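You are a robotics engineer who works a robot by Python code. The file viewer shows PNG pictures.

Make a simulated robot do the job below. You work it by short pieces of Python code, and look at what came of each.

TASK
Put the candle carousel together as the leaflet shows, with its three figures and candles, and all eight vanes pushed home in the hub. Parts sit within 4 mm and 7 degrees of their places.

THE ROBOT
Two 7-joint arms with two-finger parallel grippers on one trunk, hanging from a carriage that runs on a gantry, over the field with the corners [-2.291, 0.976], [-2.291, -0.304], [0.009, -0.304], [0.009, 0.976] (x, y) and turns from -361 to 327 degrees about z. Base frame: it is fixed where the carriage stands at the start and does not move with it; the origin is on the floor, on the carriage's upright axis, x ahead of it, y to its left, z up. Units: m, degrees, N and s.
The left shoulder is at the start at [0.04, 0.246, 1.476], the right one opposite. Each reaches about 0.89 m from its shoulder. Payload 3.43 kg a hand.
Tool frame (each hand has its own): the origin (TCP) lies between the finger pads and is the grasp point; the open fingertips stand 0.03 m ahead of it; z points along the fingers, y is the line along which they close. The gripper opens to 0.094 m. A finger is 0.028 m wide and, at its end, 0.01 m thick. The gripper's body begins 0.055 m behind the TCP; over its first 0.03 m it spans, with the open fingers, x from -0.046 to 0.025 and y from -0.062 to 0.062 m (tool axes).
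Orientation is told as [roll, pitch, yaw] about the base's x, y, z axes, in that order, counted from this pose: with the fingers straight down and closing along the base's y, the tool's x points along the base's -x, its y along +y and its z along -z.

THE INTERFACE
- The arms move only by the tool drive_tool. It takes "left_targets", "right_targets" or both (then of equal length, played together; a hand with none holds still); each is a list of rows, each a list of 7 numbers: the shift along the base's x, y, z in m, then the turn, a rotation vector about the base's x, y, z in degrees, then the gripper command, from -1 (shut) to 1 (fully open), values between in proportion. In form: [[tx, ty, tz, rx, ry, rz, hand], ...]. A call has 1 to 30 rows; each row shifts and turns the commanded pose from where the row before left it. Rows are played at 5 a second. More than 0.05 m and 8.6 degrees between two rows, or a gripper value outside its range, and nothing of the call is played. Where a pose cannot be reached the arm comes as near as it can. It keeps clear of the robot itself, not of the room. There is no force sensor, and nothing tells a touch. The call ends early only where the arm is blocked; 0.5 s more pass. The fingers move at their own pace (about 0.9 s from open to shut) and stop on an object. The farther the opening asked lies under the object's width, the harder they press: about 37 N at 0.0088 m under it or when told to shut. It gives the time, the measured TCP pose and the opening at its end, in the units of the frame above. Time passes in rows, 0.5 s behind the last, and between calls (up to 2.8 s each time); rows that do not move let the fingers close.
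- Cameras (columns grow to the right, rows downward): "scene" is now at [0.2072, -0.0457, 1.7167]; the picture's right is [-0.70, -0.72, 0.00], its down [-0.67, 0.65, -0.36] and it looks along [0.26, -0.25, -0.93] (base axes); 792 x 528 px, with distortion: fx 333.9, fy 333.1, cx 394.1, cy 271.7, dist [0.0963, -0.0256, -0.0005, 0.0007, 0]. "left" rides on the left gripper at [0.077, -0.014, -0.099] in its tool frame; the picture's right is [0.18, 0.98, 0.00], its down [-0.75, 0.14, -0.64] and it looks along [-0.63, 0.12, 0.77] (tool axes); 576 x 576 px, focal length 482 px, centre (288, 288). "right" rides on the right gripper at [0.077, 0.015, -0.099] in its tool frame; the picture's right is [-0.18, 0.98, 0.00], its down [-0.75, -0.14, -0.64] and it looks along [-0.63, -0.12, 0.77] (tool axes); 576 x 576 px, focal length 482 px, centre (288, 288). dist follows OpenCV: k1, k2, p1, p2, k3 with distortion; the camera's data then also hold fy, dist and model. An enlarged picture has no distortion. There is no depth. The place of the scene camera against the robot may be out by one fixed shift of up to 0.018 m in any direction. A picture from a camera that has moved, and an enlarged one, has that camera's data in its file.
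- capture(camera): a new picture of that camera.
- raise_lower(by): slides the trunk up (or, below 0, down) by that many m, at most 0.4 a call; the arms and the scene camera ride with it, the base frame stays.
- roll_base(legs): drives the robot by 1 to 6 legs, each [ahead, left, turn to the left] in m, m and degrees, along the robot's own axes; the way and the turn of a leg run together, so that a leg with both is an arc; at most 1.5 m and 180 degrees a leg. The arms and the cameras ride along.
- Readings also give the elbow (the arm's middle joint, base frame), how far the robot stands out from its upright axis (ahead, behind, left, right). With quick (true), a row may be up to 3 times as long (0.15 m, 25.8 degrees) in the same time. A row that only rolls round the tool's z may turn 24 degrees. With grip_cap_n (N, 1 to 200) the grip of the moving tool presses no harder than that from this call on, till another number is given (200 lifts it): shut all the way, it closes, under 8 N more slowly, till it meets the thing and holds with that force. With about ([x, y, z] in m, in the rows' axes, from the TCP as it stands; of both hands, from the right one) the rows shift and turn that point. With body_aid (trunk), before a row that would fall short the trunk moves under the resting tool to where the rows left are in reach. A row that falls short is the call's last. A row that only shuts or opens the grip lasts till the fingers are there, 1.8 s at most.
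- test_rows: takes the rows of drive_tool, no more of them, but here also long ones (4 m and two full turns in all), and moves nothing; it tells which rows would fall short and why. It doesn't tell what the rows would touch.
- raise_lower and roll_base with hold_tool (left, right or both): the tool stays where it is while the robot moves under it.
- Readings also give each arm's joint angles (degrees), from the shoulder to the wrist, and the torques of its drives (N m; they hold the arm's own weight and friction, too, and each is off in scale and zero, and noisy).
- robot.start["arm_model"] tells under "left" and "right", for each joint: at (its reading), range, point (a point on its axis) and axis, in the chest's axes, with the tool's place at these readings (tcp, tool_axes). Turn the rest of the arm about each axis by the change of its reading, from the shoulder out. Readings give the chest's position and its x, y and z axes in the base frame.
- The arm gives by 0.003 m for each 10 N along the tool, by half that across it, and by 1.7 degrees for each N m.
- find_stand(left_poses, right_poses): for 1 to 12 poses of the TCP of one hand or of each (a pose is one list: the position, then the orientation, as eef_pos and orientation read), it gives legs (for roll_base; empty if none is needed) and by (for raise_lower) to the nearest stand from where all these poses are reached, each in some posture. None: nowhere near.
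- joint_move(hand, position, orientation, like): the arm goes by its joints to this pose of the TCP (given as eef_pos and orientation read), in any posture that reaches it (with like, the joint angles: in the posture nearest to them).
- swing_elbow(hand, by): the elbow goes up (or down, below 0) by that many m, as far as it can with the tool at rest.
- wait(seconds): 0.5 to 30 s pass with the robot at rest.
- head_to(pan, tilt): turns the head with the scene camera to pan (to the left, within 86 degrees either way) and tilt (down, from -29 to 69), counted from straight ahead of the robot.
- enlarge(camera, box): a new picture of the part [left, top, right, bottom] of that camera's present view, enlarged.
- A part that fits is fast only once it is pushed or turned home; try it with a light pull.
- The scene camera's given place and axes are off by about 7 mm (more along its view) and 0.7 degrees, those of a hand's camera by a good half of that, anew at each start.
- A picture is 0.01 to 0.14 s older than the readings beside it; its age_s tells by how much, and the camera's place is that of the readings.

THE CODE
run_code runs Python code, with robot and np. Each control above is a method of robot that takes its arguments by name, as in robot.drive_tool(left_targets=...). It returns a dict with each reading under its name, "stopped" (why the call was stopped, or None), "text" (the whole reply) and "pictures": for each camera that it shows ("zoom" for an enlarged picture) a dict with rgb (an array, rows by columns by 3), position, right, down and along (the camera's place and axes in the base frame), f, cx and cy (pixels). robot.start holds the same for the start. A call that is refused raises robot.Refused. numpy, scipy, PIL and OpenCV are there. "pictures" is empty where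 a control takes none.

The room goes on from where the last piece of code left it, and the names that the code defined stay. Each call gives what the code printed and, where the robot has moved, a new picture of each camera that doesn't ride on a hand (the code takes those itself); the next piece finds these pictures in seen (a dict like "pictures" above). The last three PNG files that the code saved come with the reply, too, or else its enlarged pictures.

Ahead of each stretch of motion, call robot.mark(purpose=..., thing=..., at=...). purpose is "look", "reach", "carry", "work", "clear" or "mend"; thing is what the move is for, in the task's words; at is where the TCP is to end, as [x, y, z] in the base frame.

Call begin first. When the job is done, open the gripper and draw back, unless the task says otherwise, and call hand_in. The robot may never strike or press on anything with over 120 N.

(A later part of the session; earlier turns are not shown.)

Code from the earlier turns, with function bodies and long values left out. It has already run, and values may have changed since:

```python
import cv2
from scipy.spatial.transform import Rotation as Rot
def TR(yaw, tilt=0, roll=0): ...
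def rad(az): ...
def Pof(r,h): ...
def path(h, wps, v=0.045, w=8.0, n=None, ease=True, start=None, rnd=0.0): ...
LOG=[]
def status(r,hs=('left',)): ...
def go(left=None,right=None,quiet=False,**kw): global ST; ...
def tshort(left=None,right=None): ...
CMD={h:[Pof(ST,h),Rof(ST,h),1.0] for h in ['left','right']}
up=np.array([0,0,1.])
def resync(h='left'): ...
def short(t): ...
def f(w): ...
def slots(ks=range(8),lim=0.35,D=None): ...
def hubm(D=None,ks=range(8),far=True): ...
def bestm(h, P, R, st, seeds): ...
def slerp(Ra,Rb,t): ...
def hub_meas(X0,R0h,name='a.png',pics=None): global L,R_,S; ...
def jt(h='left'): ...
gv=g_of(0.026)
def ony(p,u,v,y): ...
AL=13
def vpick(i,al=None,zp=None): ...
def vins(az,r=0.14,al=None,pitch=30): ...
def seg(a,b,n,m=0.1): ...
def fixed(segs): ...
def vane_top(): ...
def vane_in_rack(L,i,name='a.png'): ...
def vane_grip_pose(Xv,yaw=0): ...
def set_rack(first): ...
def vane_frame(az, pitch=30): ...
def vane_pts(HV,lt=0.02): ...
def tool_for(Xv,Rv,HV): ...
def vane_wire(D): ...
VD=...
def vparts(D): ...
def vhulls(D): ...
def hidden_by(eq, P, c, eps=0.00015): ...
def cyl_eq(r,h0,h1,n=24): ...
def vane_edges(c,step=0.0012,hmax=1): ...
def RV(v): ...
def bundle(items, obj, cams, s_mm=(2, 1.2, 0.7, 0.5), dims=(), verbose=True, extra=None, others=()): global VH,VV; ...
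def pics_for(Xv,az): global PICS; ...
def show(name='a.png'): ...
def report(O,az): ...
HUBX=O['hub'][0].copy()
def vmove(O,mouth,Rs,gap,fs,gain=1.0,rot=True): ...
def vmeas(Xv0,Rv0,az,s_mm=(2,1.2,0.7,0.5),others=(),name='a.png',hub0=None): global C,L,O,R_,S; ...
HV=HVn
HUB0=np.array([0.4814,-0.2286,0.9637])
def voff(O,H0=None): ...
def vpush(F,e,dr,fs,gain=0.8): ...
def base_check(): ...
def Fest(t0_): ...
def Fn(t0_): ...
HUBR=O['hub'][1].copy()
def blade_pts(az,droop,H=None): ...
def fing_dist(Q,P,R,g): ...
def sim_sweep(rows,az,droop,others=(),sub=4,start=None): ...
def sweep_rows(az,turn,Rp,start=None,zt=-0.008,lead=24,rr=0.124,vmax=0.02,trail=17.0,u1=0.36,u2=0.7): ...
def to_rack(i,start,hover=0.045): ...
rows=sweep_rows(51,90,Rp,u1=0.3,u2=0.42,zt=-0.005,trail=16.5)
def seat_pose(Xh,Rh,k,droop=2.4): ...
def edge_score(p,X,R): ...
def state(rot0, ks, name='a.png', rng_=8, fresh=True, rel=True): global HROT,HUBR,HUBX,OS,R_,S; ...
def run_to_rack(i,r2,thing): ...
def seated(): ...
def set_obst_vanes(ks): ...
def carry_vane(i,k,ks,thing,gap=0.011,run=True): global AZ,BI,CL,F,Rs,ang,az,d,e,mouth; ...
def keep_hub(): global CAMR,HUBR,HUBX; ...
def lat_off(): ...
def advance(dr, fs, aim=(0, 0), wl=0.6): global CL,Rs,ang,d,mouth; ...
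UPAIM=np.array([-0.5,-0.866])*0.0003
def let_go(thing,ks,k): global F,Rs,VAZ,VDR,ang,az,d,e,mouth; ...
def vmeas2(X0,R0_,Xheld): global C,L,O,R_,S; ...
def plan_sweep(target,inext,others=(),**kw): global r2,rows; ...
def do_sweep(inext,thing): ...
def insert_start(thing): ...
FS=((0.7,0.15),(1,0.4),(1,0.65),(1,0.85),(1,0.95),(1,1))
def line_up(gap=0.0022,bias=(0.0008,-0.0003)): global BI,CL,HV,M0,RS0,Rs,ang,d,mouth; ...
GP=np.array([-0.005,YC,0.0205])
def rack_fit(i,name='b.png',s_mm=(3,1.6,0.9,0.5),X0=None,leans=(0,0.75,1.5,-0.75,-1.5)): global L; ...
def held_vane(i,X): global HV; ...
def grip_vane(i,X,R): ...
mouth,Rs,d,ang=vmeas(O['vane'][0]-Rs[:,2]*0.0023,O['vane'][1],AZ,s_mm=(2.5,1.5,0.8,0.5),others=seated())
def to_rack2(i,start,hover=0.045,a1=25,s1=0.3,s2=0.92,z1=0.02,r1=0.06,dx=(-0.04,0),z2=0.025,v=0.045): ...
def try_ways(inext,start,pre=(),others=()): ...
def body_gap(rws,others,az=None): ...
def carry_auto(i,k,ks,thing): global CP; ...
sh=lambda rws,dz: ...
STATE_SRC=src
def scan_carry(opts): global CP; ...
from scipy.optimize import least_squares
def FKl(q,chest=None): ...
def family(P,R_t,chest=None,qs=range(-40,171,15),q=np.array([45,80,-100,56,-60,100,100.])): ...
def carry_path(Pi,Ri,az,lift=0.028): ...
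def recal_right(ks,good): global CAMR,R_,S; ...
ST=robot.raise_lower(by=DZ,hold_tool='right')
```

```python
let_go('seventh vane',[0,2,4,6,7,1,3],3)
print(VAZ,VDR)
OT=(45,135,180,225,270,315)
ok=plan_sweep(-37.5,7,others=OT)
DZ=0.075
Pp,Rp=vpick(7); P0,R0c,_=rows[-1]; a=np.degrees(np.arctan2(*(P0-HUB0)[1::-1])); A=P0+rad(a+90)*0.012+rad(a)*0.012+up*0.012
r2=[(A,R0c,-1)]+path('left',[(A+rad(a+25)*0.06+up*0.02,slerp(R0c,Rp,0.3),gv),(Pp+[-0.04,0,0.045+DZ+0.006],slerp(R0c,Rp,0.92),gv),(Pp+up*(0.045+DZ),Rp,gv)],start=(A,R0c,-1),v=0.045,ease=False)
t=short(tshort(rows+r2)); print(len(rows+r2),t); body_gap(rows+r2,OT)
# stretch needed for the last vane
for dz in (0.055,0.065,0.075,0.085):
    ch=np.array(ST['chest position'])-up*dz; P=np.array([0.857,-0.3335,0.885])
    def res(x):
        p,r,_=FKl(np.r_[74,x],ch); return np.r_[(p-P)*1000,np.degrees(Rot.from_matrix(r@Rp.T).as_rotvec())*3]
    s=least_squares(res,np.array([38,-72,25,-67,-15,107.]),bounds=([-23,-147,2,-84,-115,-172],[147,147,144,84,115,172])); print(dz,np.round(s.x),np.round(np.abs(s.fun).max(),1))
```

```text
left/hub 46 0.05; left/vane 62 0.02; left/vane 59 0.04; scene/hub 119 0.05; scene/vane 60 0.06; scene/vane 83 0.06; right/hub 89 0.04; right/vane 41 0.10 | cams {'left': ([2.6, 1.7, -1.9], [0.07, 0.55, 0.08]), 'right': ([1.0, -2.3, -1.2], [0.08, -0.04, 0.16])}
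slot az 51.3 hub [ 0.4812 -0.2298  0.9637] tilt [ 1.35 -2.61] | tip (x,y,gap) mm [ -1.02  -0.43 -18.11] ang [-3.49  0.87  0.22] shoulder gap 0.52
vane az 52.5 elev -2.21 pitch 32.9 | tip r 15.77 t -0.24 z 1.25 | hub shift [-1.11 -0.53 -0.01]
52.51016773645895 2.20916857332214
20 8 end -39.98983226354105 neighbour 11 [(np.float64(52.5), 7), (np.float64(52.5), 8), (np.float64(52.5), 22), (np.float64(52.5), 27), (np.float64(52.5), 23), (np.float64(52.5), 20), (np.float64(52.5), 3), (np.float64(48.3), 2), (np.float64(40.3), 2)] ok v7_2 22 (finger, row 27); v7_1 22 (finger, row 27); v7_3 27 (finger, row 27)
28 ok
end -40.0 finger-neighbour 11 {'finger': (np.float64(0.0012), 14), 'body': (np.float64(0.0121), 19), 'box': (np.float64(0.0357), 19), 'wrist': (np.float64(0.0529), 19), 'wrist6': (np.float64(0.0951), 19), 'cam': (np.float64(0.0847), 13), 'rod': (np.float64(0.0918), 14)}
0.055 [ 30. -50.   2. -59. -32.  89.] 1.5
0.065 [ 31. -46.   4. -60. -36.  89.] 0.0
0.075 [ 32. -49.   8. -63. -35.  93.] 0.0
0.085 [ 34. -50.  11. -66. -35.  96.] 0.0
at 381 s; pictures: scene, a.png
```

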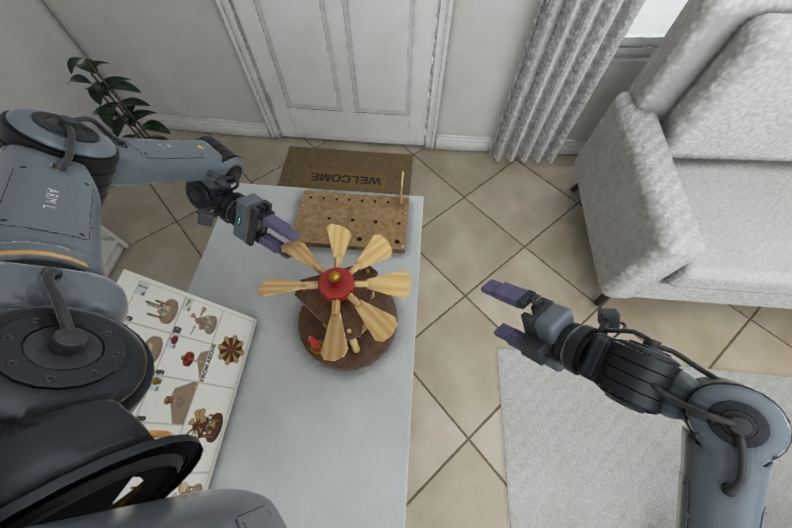

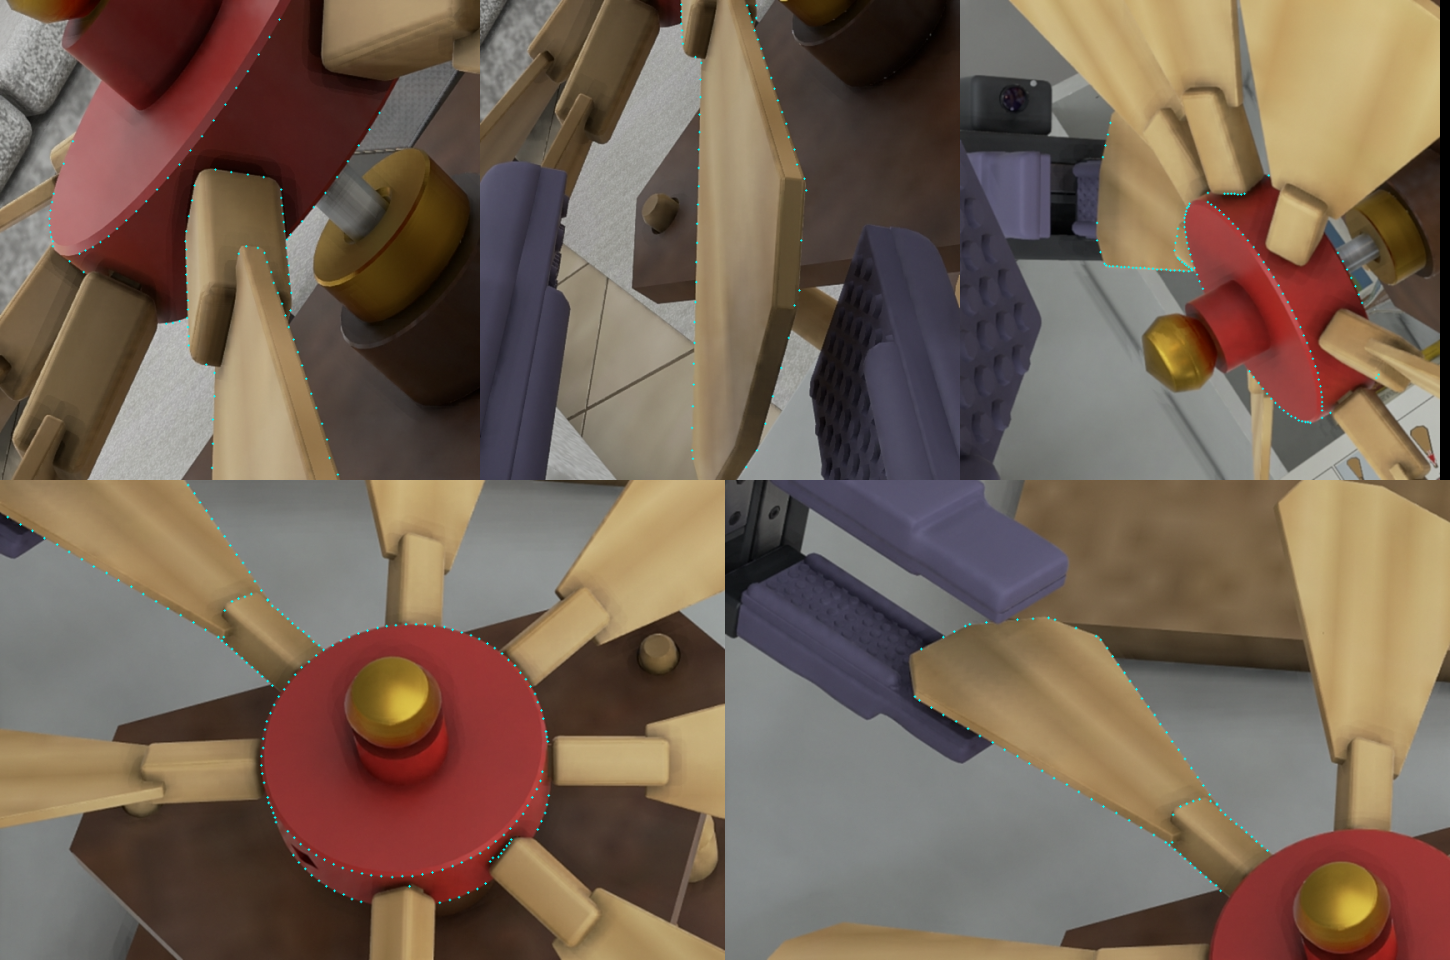

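```python
DZ=0.09
r2=[(A,R0c,-1)]+path('left',[(A+rad(a+25)*0.06+up*0.025,slerp(R0c,Rp,0.3),gv),(Pp+[-0.04,0,0.045+DZ],slerp(R0c,Rp,0.92),gv),(Pp+up*(0.045+DZ),Rp,gv)],start=(A,R0c,-1),v=0.045,ease=False)
t=short(tshort(rows+r2)); print(len(rows+r2),t)
if t=='ok':
    go(rows[:2],quiet=True)
    robot.mark(purpose='work',thing='hub (turn to the next slot)',at=[float(x) for x in rows[-1][0]]); go(rows[2:])
    t=short(tshort(r2)); print(t)
    if t=='ok':
        robot.mark(purpose='reach',thing='eighth vane',at=[float(x) for x in Pp]); go(r2)
        state(-173,[0,2,4,6,7,1,3]); HUBX[2]=0.9633
        e=Pof(ST,'left')-Pp; print(e)
        if abs(e[0])<0.007 and abs(e[1])<0.006 and e[2]>0.125:
            ST=robot.raise_lower(by=-DZ,hold_tool='right'); LOG.append(ST['text']); status(ST,['left']); resync('left'); resync('right')
            X,R,Xg=rack_fit(7)
```

```text
28 ok
left pos [ 0.6024 -0.2622  0.9794] ori [-42.4, 15.5, -4.4] open 0.0 err mm [ 0.5 -2.1 -0.6] rot err [ 0.06 -0.3   0.02] q [-16.7, 79.5, 0.5, 97.6, -52.9, 27.1, 144.0] elbow [0.4535, 0.0957, 1.2642] chest z 1.331 t 388.0
ok
left pos [ 0.8584 -0.336   1.018 ] ori [-0.1, -13.1, -0.2] open 0.0259 err mm [ 1.5 -0.5  0.8] rot err [-0.1  -0.1  -0.22] q [83.7, 31.0, -78.3, 7.9, -73.2, -13.4, 108.0] elbow [0.5287, -0.2411, 1.3053] chest z 1.3298 t 390.7
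hub [ 0.4804 -0.2301  0.9641] rot -170.3 tilt [-2.08 -1.78]
  slot 0 az 190 gap 0.84 [-4.6  3.  -0.9]
  slot 2 az 280 gap 0.62 [-5.1  2.  -0.4]
  slot 4 az 10 gap 4.54 [-5.8  3.6  1.1]
  slot 6 az 100 gap 0.30 [-3.2  2.3  0.7]
  slot 7 az 145 gap 0.53 [-4.9  4.1  0.2]
  slot 1 az 235 gap -0.48 [-4.4  2.  -0.9]
  slot 3 az 325 gap 2.30 [-4.   2.   0.8]
[ 0.0015 -0.0005  0.1358]
left pos [ 0.8575 -0.3366  0.9283] ori [0.0, -13.0, -0.2] open 0.0259 err mm [  0.6  -1.1 -88.9] rot err [ 0.   0.  -0.2] q [83.6, 31.0, -75.0, 7.3, -73.2, -16.3, 106.6] elbow [0.5318, -0.2451, 1.2129] chest z 1.2393 t 392.8
left/vane 80 0.04; left/vane 89 0.05 | cams {}
vane [ 0.8669 -0.3321  0.7611] [1.48 0.03 0.02] grip point in hand [ 5.4 -0.6 62. ]
at 393 s; pictures: scene, a.png, b.png
```

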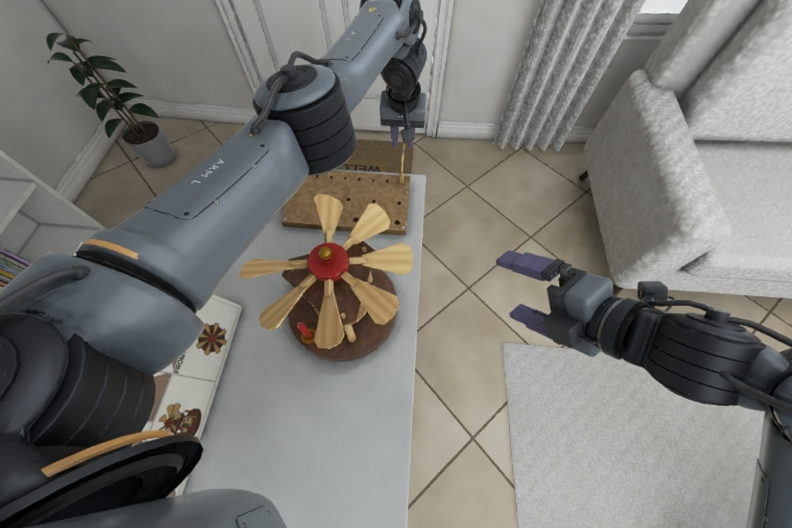

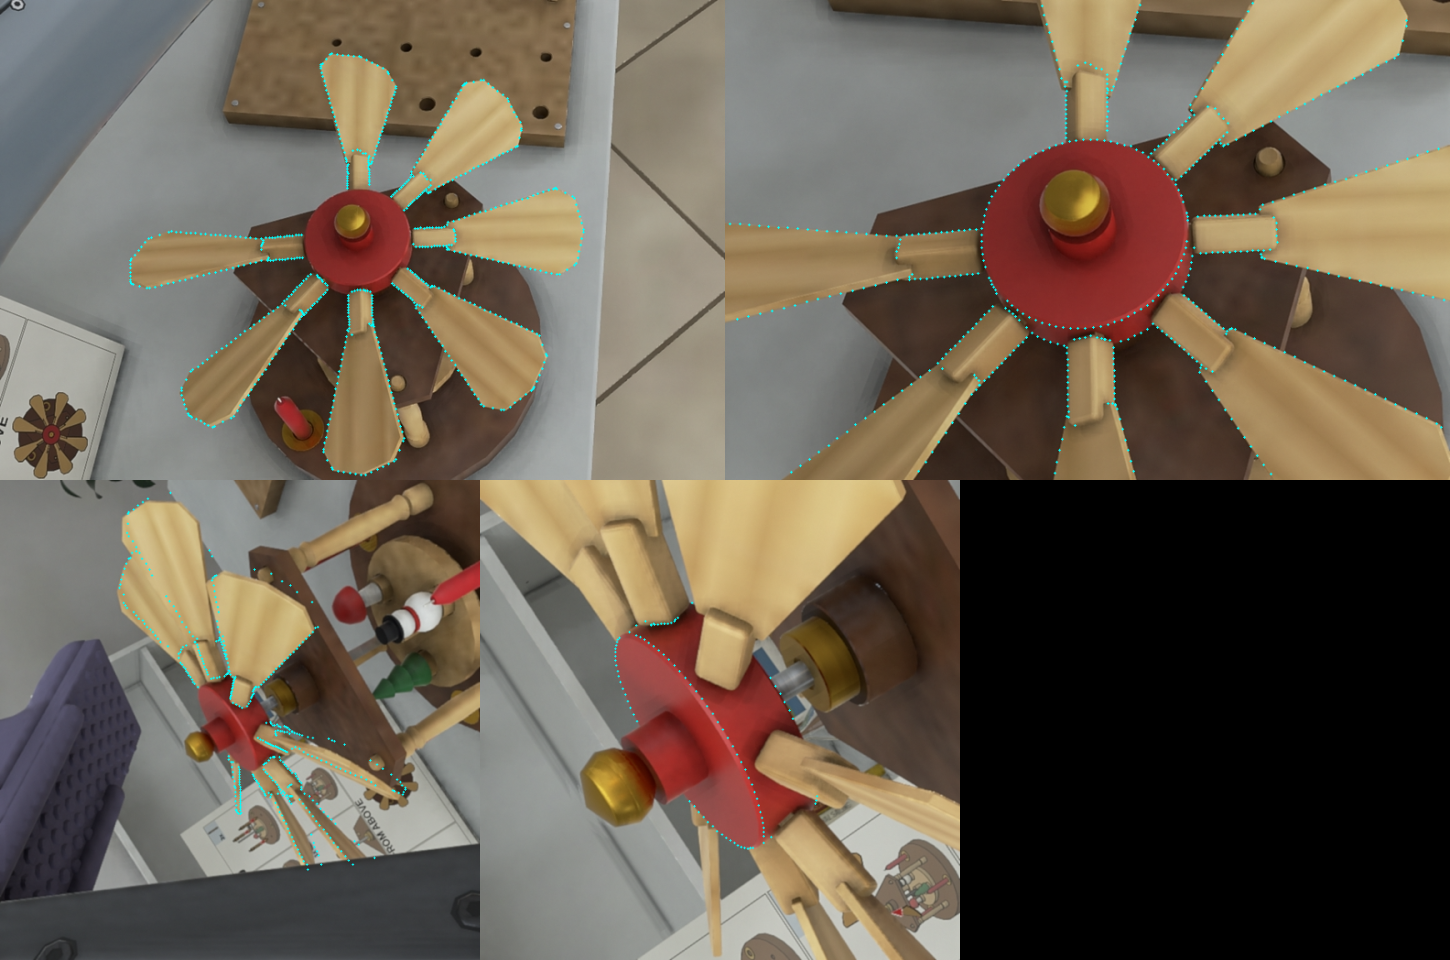

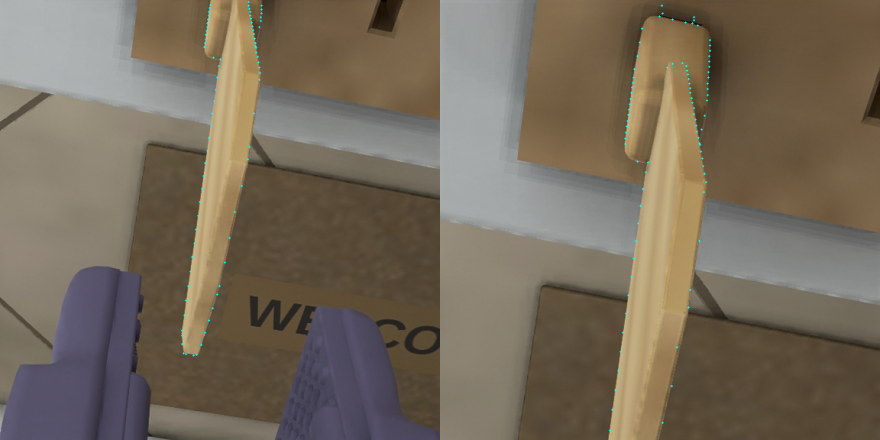

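```python
src=STATE_SRC.replace("Rs_@rv([-2.4,2.0,0])","Rs_@rv([0,1.8,0])").replace("np.radians([-2.4,2.0,0])","np.radians([0,1.8,0])").replace("np.radians(2.8)","np.radians(TILT0)").replace("CAMR[1],0.0005,0.0008]","CAMR[1],*CSIG]").replace("s_mm=(2.4,1.5,0.9,0.6)","s_mm=(3,2,1.3,0.8,0.6)").replace("HUBX,HUBR=OS['hub'][0].copy()","globals()['CS']=C_; HUBX,HUBR=OS['hub'][0].copy()")
STATE_SRC2=src; exec(src); TILT0=2.5; CSIG=(0.0015,0.003)
state(-170.3,[0,2,4,6,7,1,3],rng_=2); print(CS['right'][0],np.degrees(cv2.Rodrigues(CS['right'][1])[0].ravel()))
```

```text
hub [ 0.4814 -0.2296  0.9621] rot -170.1 tilt [-2.03 -1.87]
  slot 0 az 190 gap 1.16 [-2.6  1.8 -0. ]
  slot 2 az 280 gap 0.87 [-2.2  1.8  0.2]
  slot 4 az 10 gap 0.67 [-2.7  2.2  0.4]
  slot 6 az 100 gap 0.74 [-3.1  2.4  0.4]
  slot 7 az 145 gap 0.80 [-2.7  1.7  0.5]
  slot 1 az 235 gap 0.81 [-2.3  1.6  0.2]
  slot 3 az 325 gap 0.66 [-2.1  1.7 -0.7]
[-0.0002 -0.0035 -0.0017] [-0.0299  0.0268  0.0582]
at 393 s; pictures: a.png
```

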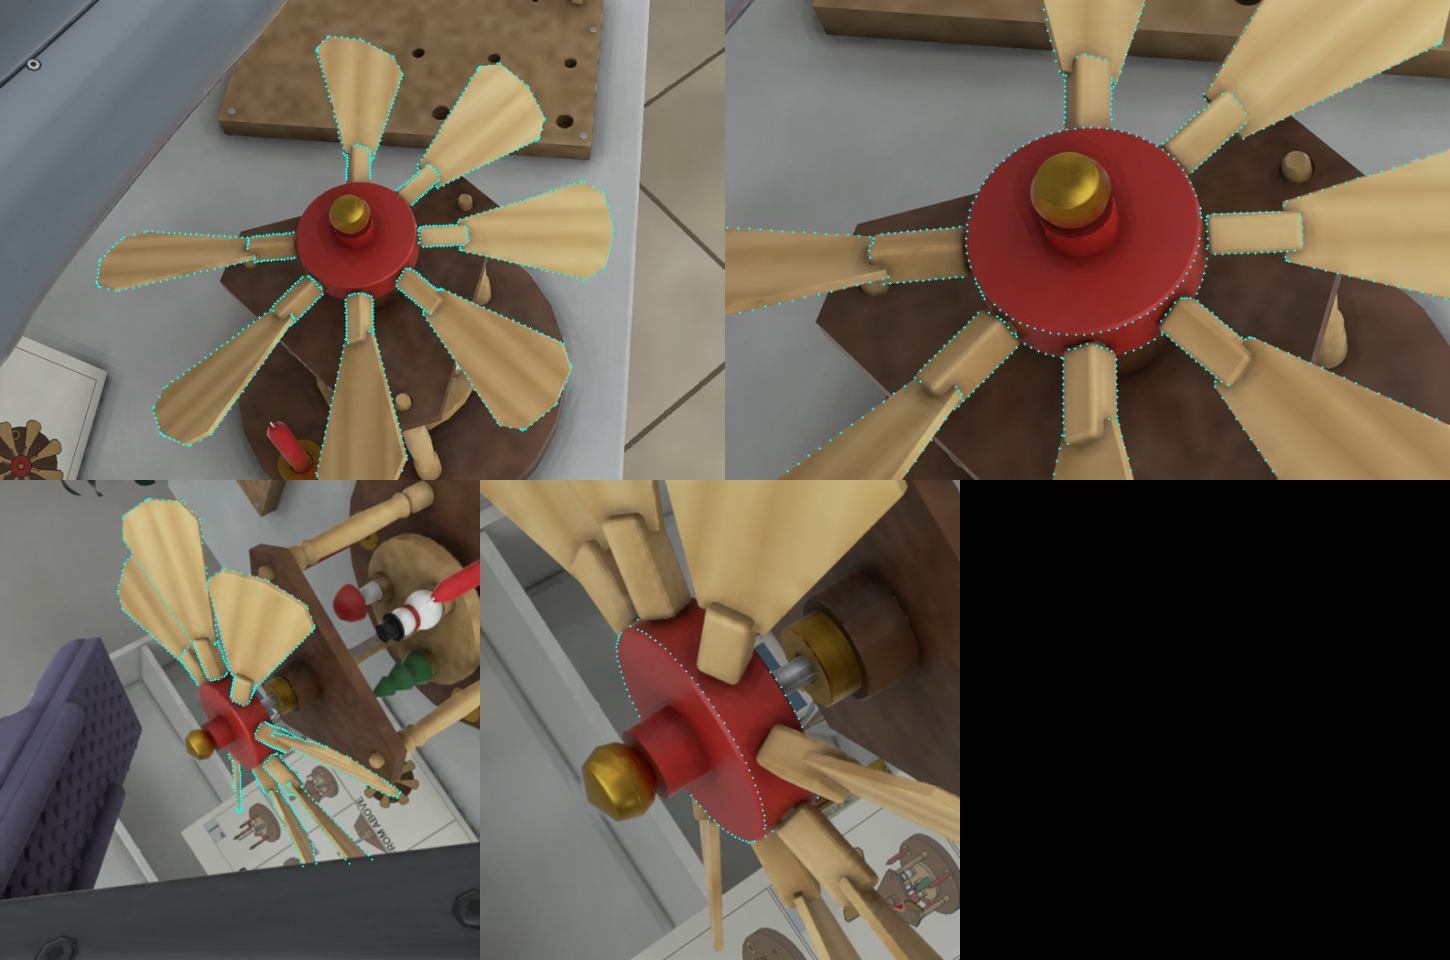

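```python
CAMR=[CS['right'][0].copy(),cv2.Rodrigues(CS['right'][1])[0].ravel()]; HUBX[2]=0.9635
X,R,Xg=rack_fit(7)
Pt=X+up*0.1055-TR(0,AL)@GP
t=short(tshort([(Pt,TR(0,AL),gv),(Pt-up*0.004,TR(0,AL),gv)])); print(Pt,t)
for q1 in (60,70,80):
    def res(x):
        p,r,_=FKl(np.r_[q1,x]); return np.r_[(p-Pt)*1000,np.degrees(Rot.from_matrix(r@Rp.T).as_rotvec())*3]
    s=least_squares(res,np.array([33,-60,15,-67,-25,100.]),bounds=([-23,-147,2,-84,-115,-172],[147,147,144,84,115,172])); print(q1,np.round(s.x),np.round(np.abs(s.fun).max(),1))
if t=='ok': grip_vane(7,X,R)
```

```text
left/vane 81 0.04; left/vane 90 0.04 | cams {}
vane [ 0.8669 -0.3321  0.7612] [ 1.49 -0.01  0.05] grip point in hand [ 5.5 -0.6 61.9]
[ 0.8574 -0.3324  0.8856] ok
60 [ 35. -11.  28. -61. -65.  83.] 0.0
70 [ 36. -37.  18. -67. -46.  94.] 0.0
80 [ 31. -85.  10. -69.  -6. 112.] 1.0
left pos [ 0.8561 -0.3343  0.885 ] ori [-0.4, -13.1, -0.3] open 0.0259 err mm [-0.9 -0.9 -1.6] rot err [-0.29 -0.14 -0.29] q [80.1, 29.8, -63.4, 2.9, -67.8, -24.2, 98.4] elbow [0.5259, -0.2436, 1.1918] chest z 1.2293 t 396.3
left/vane 48 0.02; left/vane 76 0.04 | cams {}
vane [ 0.8665 -0.3336  0.7615] [ 1.46 -0.29 -0.14] grip point in hand [-4.5 -1.8 20.2]
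off [ 0.   0.1 -0.3]
left pos [ 0.856  -0.3341  0.8854] ori [0.0, -13.1, -0.4] open 0.0018 err mm [-1.  -0.7 -1.2] rot err [ 0.1  -0.15 -0.3 ] q [80.1, 29.7, -63.8, 2.6, -67.9, -23.9, 98.5] elbow [0.5266, -0.2487, 1.1925] chest z 1.2299 t 397.2
left/vane 16 0.03; left/vane 74 0.04 | cams {}
vane [ 0.8656 -0.3339  0.7613] [ 0.22  0.1  -0.41] grip point in hand [-4.9  0.3 21.3]
[0.0194 0.0001 0.1239] 13.362246667148087 0.0018
at 397 s; pictures: scene, b.png
```

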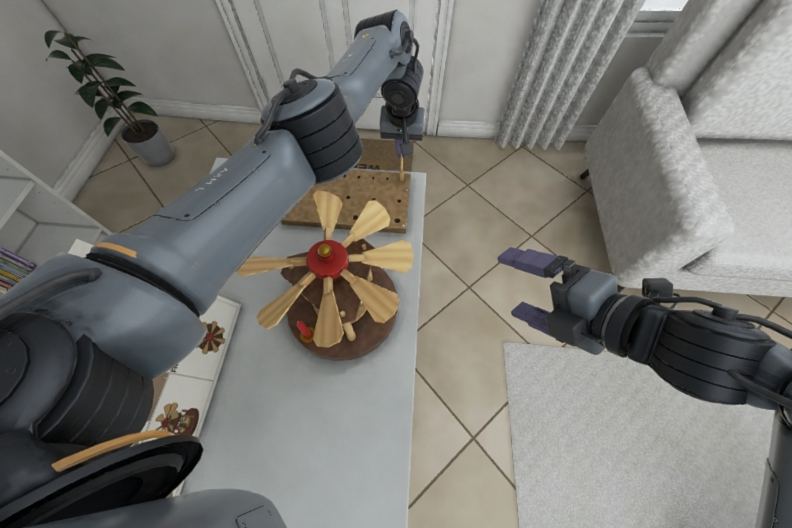

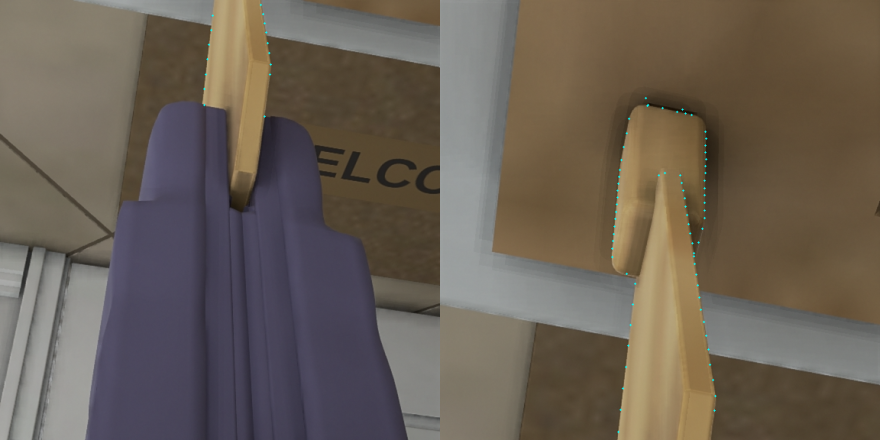

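```python
AZ=(HROT+45*5)%360; Rs=HUBR@vane_frame(45*5); Xv=HUBX+Rs[:,2]*(0.035+0.008+VD['lt']); Pi,Ri=tool_for(Xv,Rs,HV); Ph_=Pi-Rs[:,2]*(0.008+VD['lt']+0.002)
for z in (1.33,1.35,1.37):
    ch=np.array([0.006,-0.280,z]); print('chest',z)
    for nm,P in (('Pm',Pi+rad(AZ)*0.04),('Ph',Ph_)): print(' ',nm); family(P,Ri,chest=ch,qs=range(-10,81,15))
```

```text
chest 1.33
  Pm
    [-10.  84. -41.  58. -39. 100. 121.] margin 15 [0.454 0.094 1.271]
    [  5.  84. -57.  56. -44. 101. 116.] margin 14 [0.459 0.088 1.27 ]
    [ 20.  83. -73.  55. -48. 103. 111.] margin 12 [0.465 0.08  1.269]
    [ 35.  82. -91.  53. -53. 105. 105.] margin 10 [0.473 0.071 1.267]
    [  50.   80. -110.   50.  -59.  110.   96.] margin 5 [0.483 0.055 1.264]
    [  65.   70. -144.   45.  -67.  127.   77.] margin -12 [0.505 0.012 1.252]
  Ph
    [-10.  79. -27.  63. -81.  86.  88.] margin 3 [0.449 0.091 1.246]
    [  5.  79. -45.  60. -87.  89.  80.] margin -3 [0.46  0.078 1.245]
    [ 20.  79. -65.  58. -90.  94.  74.] margin -6 [0.47  0.067 1.247]
    [ 35.  78. -85.  58. -91.  99.  70.] margin -7 [0.479 0.056 1.251]
    [  50.   77. -106.   58.  -91.  106.   66.] margin -7 [0.489 0.043 1.256]
    [  65.   74. -131.   58.  -90.  115.   61.] margin -6 [0.502 0.023 1.262]
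chest 1.35
  Pm
    [-10.  81. -41.  56. -29.  99. 129.] margin 16 [0.449 0.094 1.275]
    [  5.  81. -57.  54. -38. 101. 121.] margin 14 [0.458 0.085 1.274]
    [ 20.  80. -74.  51. -45. 103. 113.] margin 12 [0.466 0.074 1.272]
    [ 35.  78. -93.  48. -52. 107. 103.] margin 8 [0.476 0.059 1.268]
    [  50.   73. -118.   43.  -61.  117.   90.] margin -2 [0.492 0.031 1.259]
  Ph
    [-10.  78. -30.  63. -71.  87.  96.] margin 13 [0.447 0.091 1.261]
    [  5.  78. -47.  59. -79.  90.  86.] margin 5 [0.459 0.077 1.257]
    [ 20.  77. -66.  56. -84.  94.  79.] margin -0 [0.47  0.063 1.256]
    [ 35.  76. -88.  55. -87. 100.  72.] margin -3 [0.481 0.048 1.258]
    [  50.   74. -111.   54.  -88.  109.   66.] margin -4 [0.493 0.03  1.262]
    [  65.   68. -142.   55.  -86.  125.   58.] margin -10 [ 0.511 -0.003  1.266]
chest 1.37
  Pm
    [-10.  78. -42.  53. -17.  99. 139.] margin 16 [0.444 0.094 1.277]
    [  5.  78. -58.  50. -31. 101. 126.] margin 14 [0.455 0.081 1.277]
    [ 20.  77. -76.  47. -41. 104. 115.] margin 11 [0.466 0.065 1.274]
    [ 35.  74. -97.  42. -51. 110. 102.] margin 5 [0.479 0.043 1.266]
  Ph
    [-10.  77. -33.  63. -59.  87. 105.] margin 25 [0.445 0.091 1.274]
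    [  5.  76. -49.  58. -70.  90.  93.] margin 14 [0.457 0.075 1.269]
    [ 20.  75. -68.  54. -78.  95.  83.] margin 6 [0.469 0.058 1.265]
    [ 35.  73. -90.  51. -82. 102.  75.] margin 2 [0.482 0.038 1.265]
    [  50.   69. -117.   50.  -84.  114.   66.] margin -0 [0.497 0.012 1.265]
    [  65.   55. -167.   53.  -79.  148.   49.] margin -33 [ 0.52  -0.06   1.257]
at 397 s; pictures: none, as the robot has not moved
```

```python
resync('right'); Pr,Rr,gr=CMD['right']; t=short(tshort(None,[(Pr-up*z,Rr,gr) for z in (0.045,0.09,0.135)])); print(t)
if t=='ok':
    robot.mark(purpose='carry',thing='eighth vane',at=[float(x) for x in Pi])
    ST=robot.raise_lower(by=0.135,hold_tool='right'); LOG.append(ST['text']); status(ST,['left','right']); resync('left'); resync('right')
    recal_right([0,2,4,6,7,1,3],(2,4,6,3))
    set_rack(8); set_obst_vanes([0,2,4,6,7,1,3])
    scan_carry([((0.02,0.13,0.0),0.045,0.6),((0.01,0.13,0.0),0.045,0.55),((0.0,0.13,-0.01),0.04,0.5),((0.0,0.12,0.0),0.04,0.6)])
```

```text
ok
left pos [ 0.8564 -0.3347  1.0199] ori [-0.3, -13.1, -0.3] open 0.0018 err mm [ -0.6  -1.3 133.3] rot err [-0.19 -0.15 -0.27] q [79.7, 30.2, -62.7, 3.6, -67.8, -24.8, 98.5] elbow [0.5282, -0.2454, 1.3265] chest z 1.3654 t 399.9
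right pos [ 0.4156 -0.5455  1.0363] ori [-54.6, -1.8, 134.6] open 0.0942 err mm [ 0.1 -0.1 -1.4] rot err [ 0.03  0.05 -0.04] q [37.6, 10.5, -39.1, 84.6, -71.5, -15.6, -54.4] elbow [-0.0077, -0.671, 1.1141] chest z 1.3654 t 399.9
scene pin ['s1', 's2', 's3', 's4', 'kC'] [-0.08  0.63  0.44] [-0.037  0.027 -0.003] res 0.28
right/hub 82 0.05; right/v2 94 0.08; right/v4 50 0.08; right/v6 40 0.12; right/v3 87 0.11 | cams {'right': ([1.7, -2.8, -0.9], [0.03, 0.02, -0.03])}
(0.02, 0.13, 0.0) 0.045 0.6 15 ok | sv4_4 19 (vane, row 10); sv4_0 24 (vane, row 14); sv6_0 25 (vane, row 14)
(0.01, 0.13, 0.0) 0.045 0.55 16 ok | sv4_4 22 (vane, row 11); sv4_0 24 (vane, row 15); sv6_0 25 (vane, row 15)
(0.0, 0.13, -0.01) 0.04 0.5 16 ok | sv4_0 24 (vane, row 15); sv6_0 25 (vane, row 15); sv4_4 26 (vane, row 11)
(0.0, 0.12, 0.0) 0.04 0.6 15 ok | sv4_4 14 (vane, row 10); sv4_3 19 (vane, row 10); sv4_0 24 (vane, row 14)
at 400 s; pictures: scene, 2923_zoom.png, 2925_zoom.png, 2926_zoom.png
```

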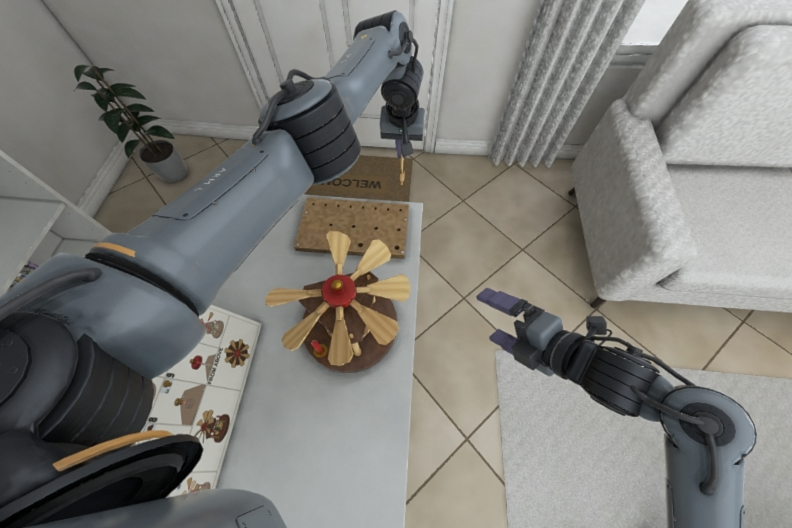

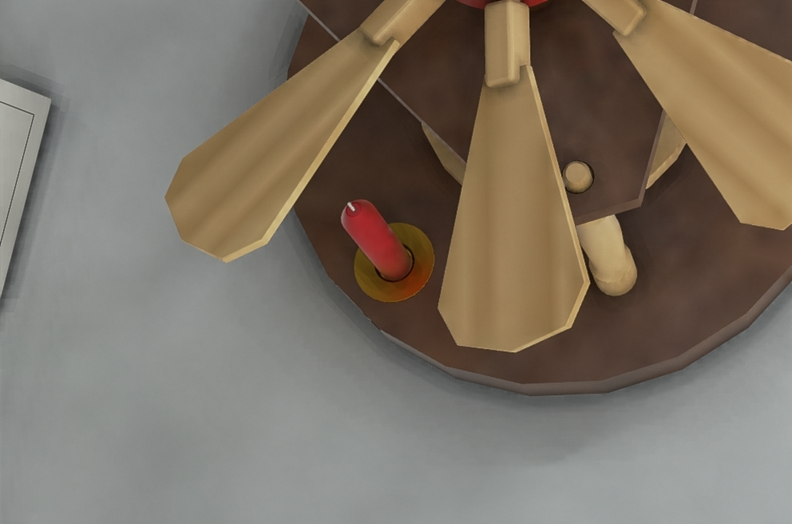

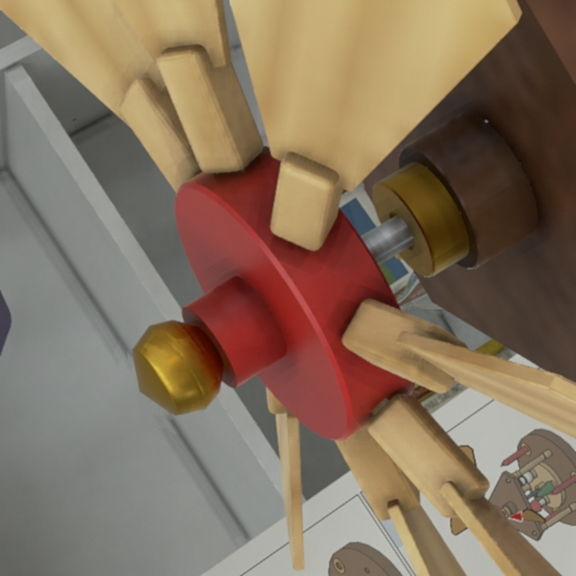

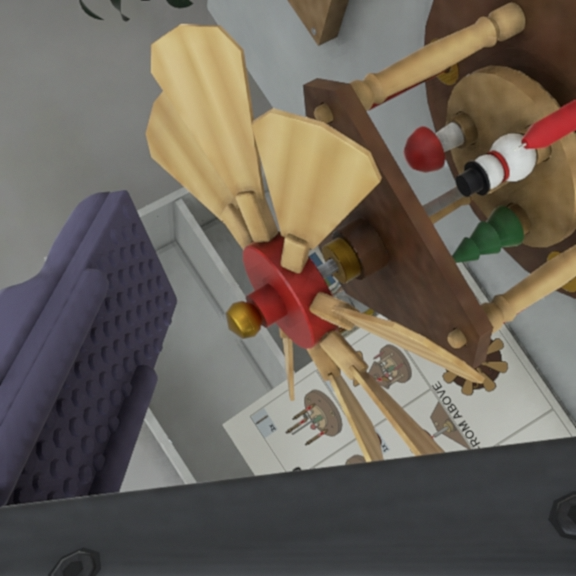

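```python
CP=dict(mo=(0.0,0.135,-0.01),rm=0.042,um=0.5,side=0)
carry_vane(7,5,[0,2,4,6,7,1,3],'eighth vane',gap=0.008)
```

```text
az 54.9 16 ok hubd 3 (vane, row 15); sv4_0 24 (vane, row 15); sv6_0 25 (vane, row 15); knob 27 (vane, row 15); sv4_4 28 (vane, row 11); sv4_3 30 (vane, row 12)
left pos [ 0.5808 -0.0724  0.978 ] ori [-79.8, 27.9, -18.5] open 0.0018 err mm [-0.8 -0.1  0.9] rot err [-0.11  0.14  0.04] q [33.0, 76.2, -88.9, 51.4, -67.3, 102.9, 89.4] elbow [0.476, 0.0524, 1.2732] chest z 1.3653 t 403.6
left/hub 72 0.13; left/vane 91 0.04; left/vane 50 0.05; scene/hub 105 0.05; scene/vane 100 0.05; scene/vane 122 0.06; right/hub 84 0.05; right/vane 83 0.05 | cams {'left': ([0.8, -0.4, -1.8], [0.19, 0.47, -0.05]), 'right': ([-0.2, -2.7, -0.9], [0.03, 0.01, -0.01])}
in hand [ 19.3    0.07 123.38] [-0.02 -0.08 -0.13]
slot az 55.3 hub [ 0.4804 -0.2302  0.9643] tilt [-1.99 -1.78] | tip (x,y,gap) mm [ 1.14  0.72 11.08] ang [0.21 0.41 0.49] shoulder gap 29.75
at 404 s; pictures: scene, a.png
```

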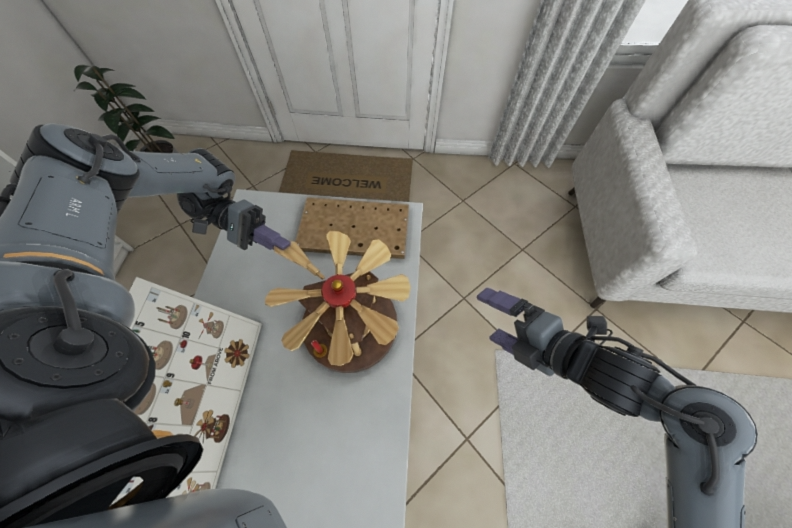

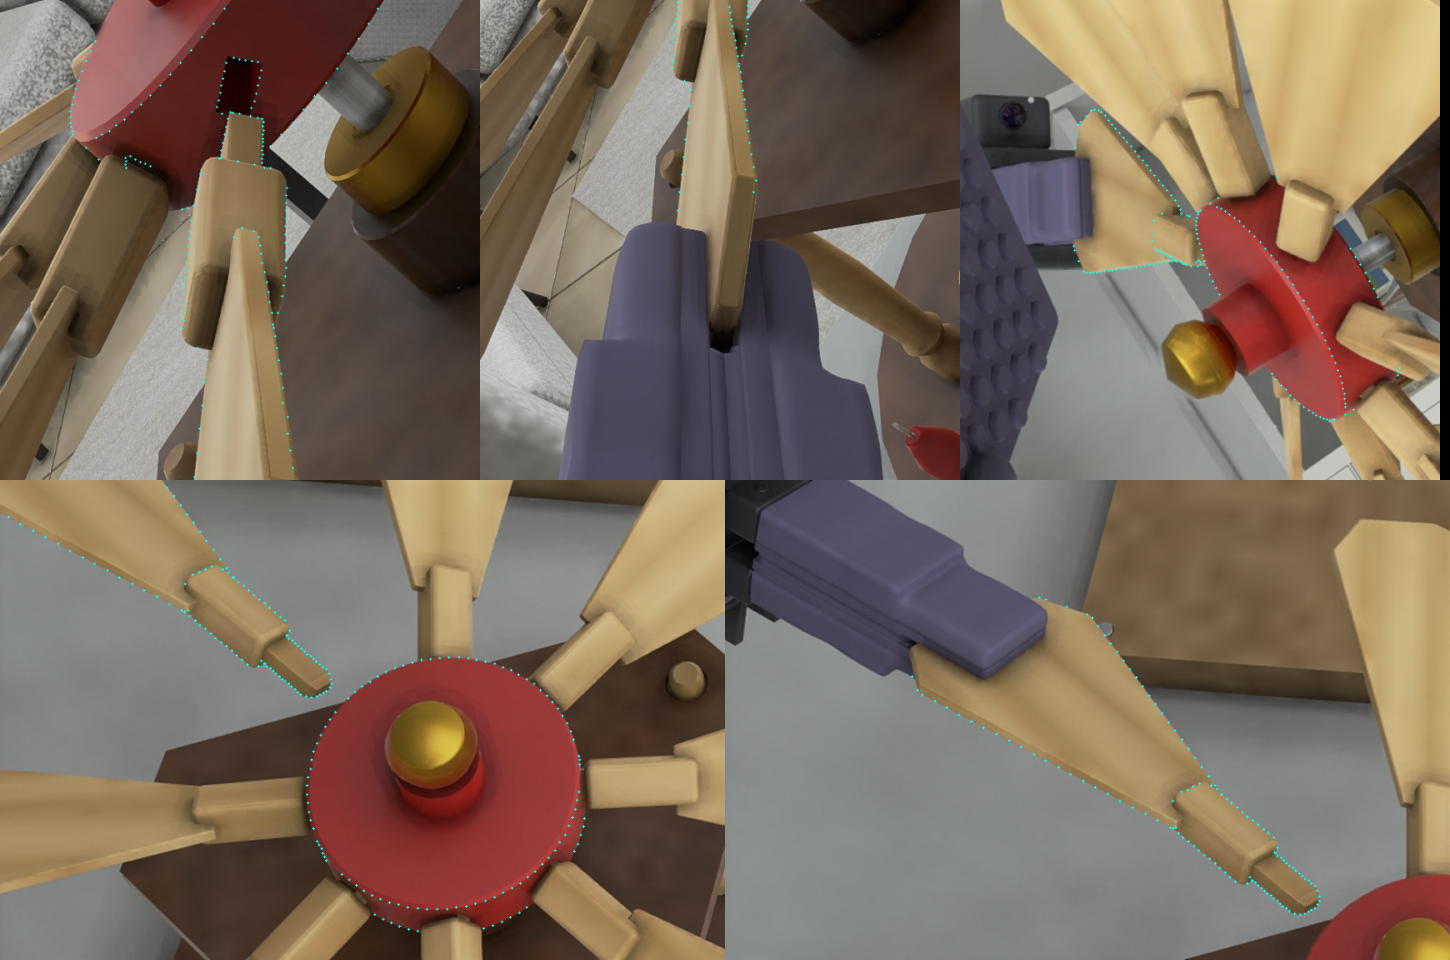

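```python
insert_start('eighth vane')
```

```text
left pos [ 0.5768 -0.0791  0.9763] ori [-79.8, 27.9, -18.5] open 0.0018 err mm [ 1.2 -0.6 -1.8] rot err [-0.11  0.14  0.04] q [32.1, 76.0, -86.9, 52.3, -71.7, 101.7, 85.6] elbow [0.478, 0.0508, 1.2709] chest z 1.3653 t 404.6
left/hub 58 0.08; left/vane 90 0.05; left/vane 44 0.04; scene/hub 105 0.05; scene/vane 92 0.05; scene/vane 112 0.05; right/hub 83 0.05; right/vane 75 0.06 | cams {'left': ([0.8, -1.2, -0.7], [0.19, 0.63, 0.06]), 'right': ([-0.5, -2.6, -0.8], [0.05, -0.01, -0.01])}
in hand [ 19.29   0.08 123.2 ] [-0.04  0.08 -0.03]
slot az 55.6 hub [ 0.4803 -0.2302  0.9646] tilt [-1.95 -1.72] | tip (x,y,gap) mm [0.5  0.14 2.16] ang [0.28 0.68 0.6 ] shoulder gap 20.83
steer [-0.3  -0.08]
[0.5707, -0.0835, 0.9792] [5.49, 21.31, 5.49, -1.73, -0.47, 1.11, -0.05]
left/hub 49 0.08; left/vane 77 0.05; left/vane 37 0.06; scene/hub 104 0.05; scene/vane 84 0.07; scene/vane 103 0.06; right/hub 86 0.06; right/vane 72 0.07 | cams {'left': ([1.1, -0.9, 0.0], [0.34, 0.37, 0.18]), 'right': ([-0.7, -2.6, -0.8], [0.05, -0.02, -0.01])}
in hand [ 19.59   0.04 122.4 ] [-0.1   0.34 -0.02]
slot az 55.7 hub [ 0.479  -0.2311  0.9647] tilt [-2.05 -2.21] | tip (x,y,gap) mm [-0.71 -0.63 -3.83] ang [-0.01  0.96  0.33] shoulder gap 14.84
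tip off -1.46 -0.75 hub shift [-0.6   0.09 -1.43]
at 406 s; pictures: scene, a.png
```

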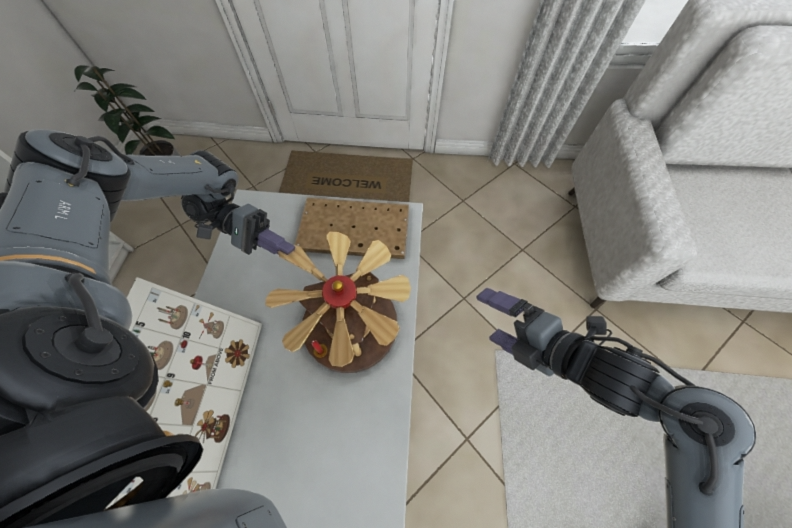

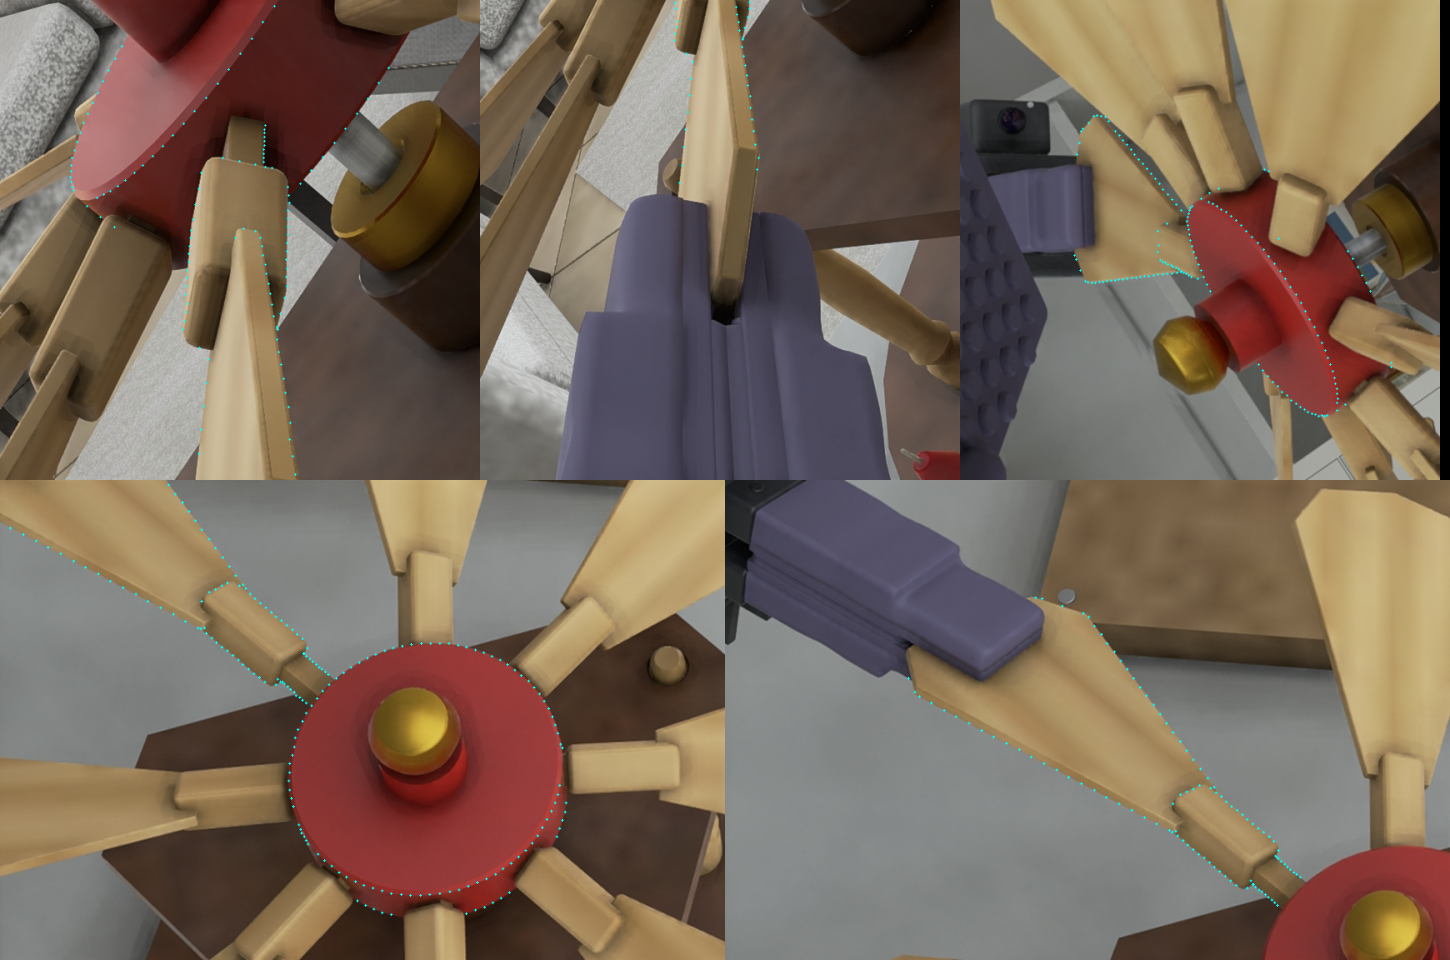

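```python
advance(0.006,((1,0.0),(1,0.25),(1,0.6),(1,0.9),(1,1)),wl=0.8)
```

```text
steer [1.18 0.61]
[0.5688, -0.0892, 0.9767] [5.15, 20.74, 6.06, -2.23, -0.53, 0.87, -0.1]
left/hub 49 0.08; left/vane 71 0.04; left/vane 46 0.04; scene/hub 105 0.05; scene/vane 72 0.07; scene/vane 89 0.07; right/hub 82 0.05; right/vane 67 0.10 | cams {'left': ([0.1, -0.1, 0.1], [0.28, 0.38, 0.27]), 'right': ([-0.7, -2.6, -0.7], [0.06, -0.02, -0.02])}
in hand [ 19.48   0.01 122.84] [-0.17  0.37 -0.03]
slot az 55.7 hub [ 0.4803 -0.2303  0.9648] tilt [-1.71 -2.02] | tip (x,y,gap) mm [  0.16  -0.28 -10.6 ] ang [0.19 0.83 0.1 ] shoulder gap 8.08
tip off 0.02 -0.51 hub shift [-0.1  -0.2  -0.04]
at 407 s; pictures: scene, a.png
```

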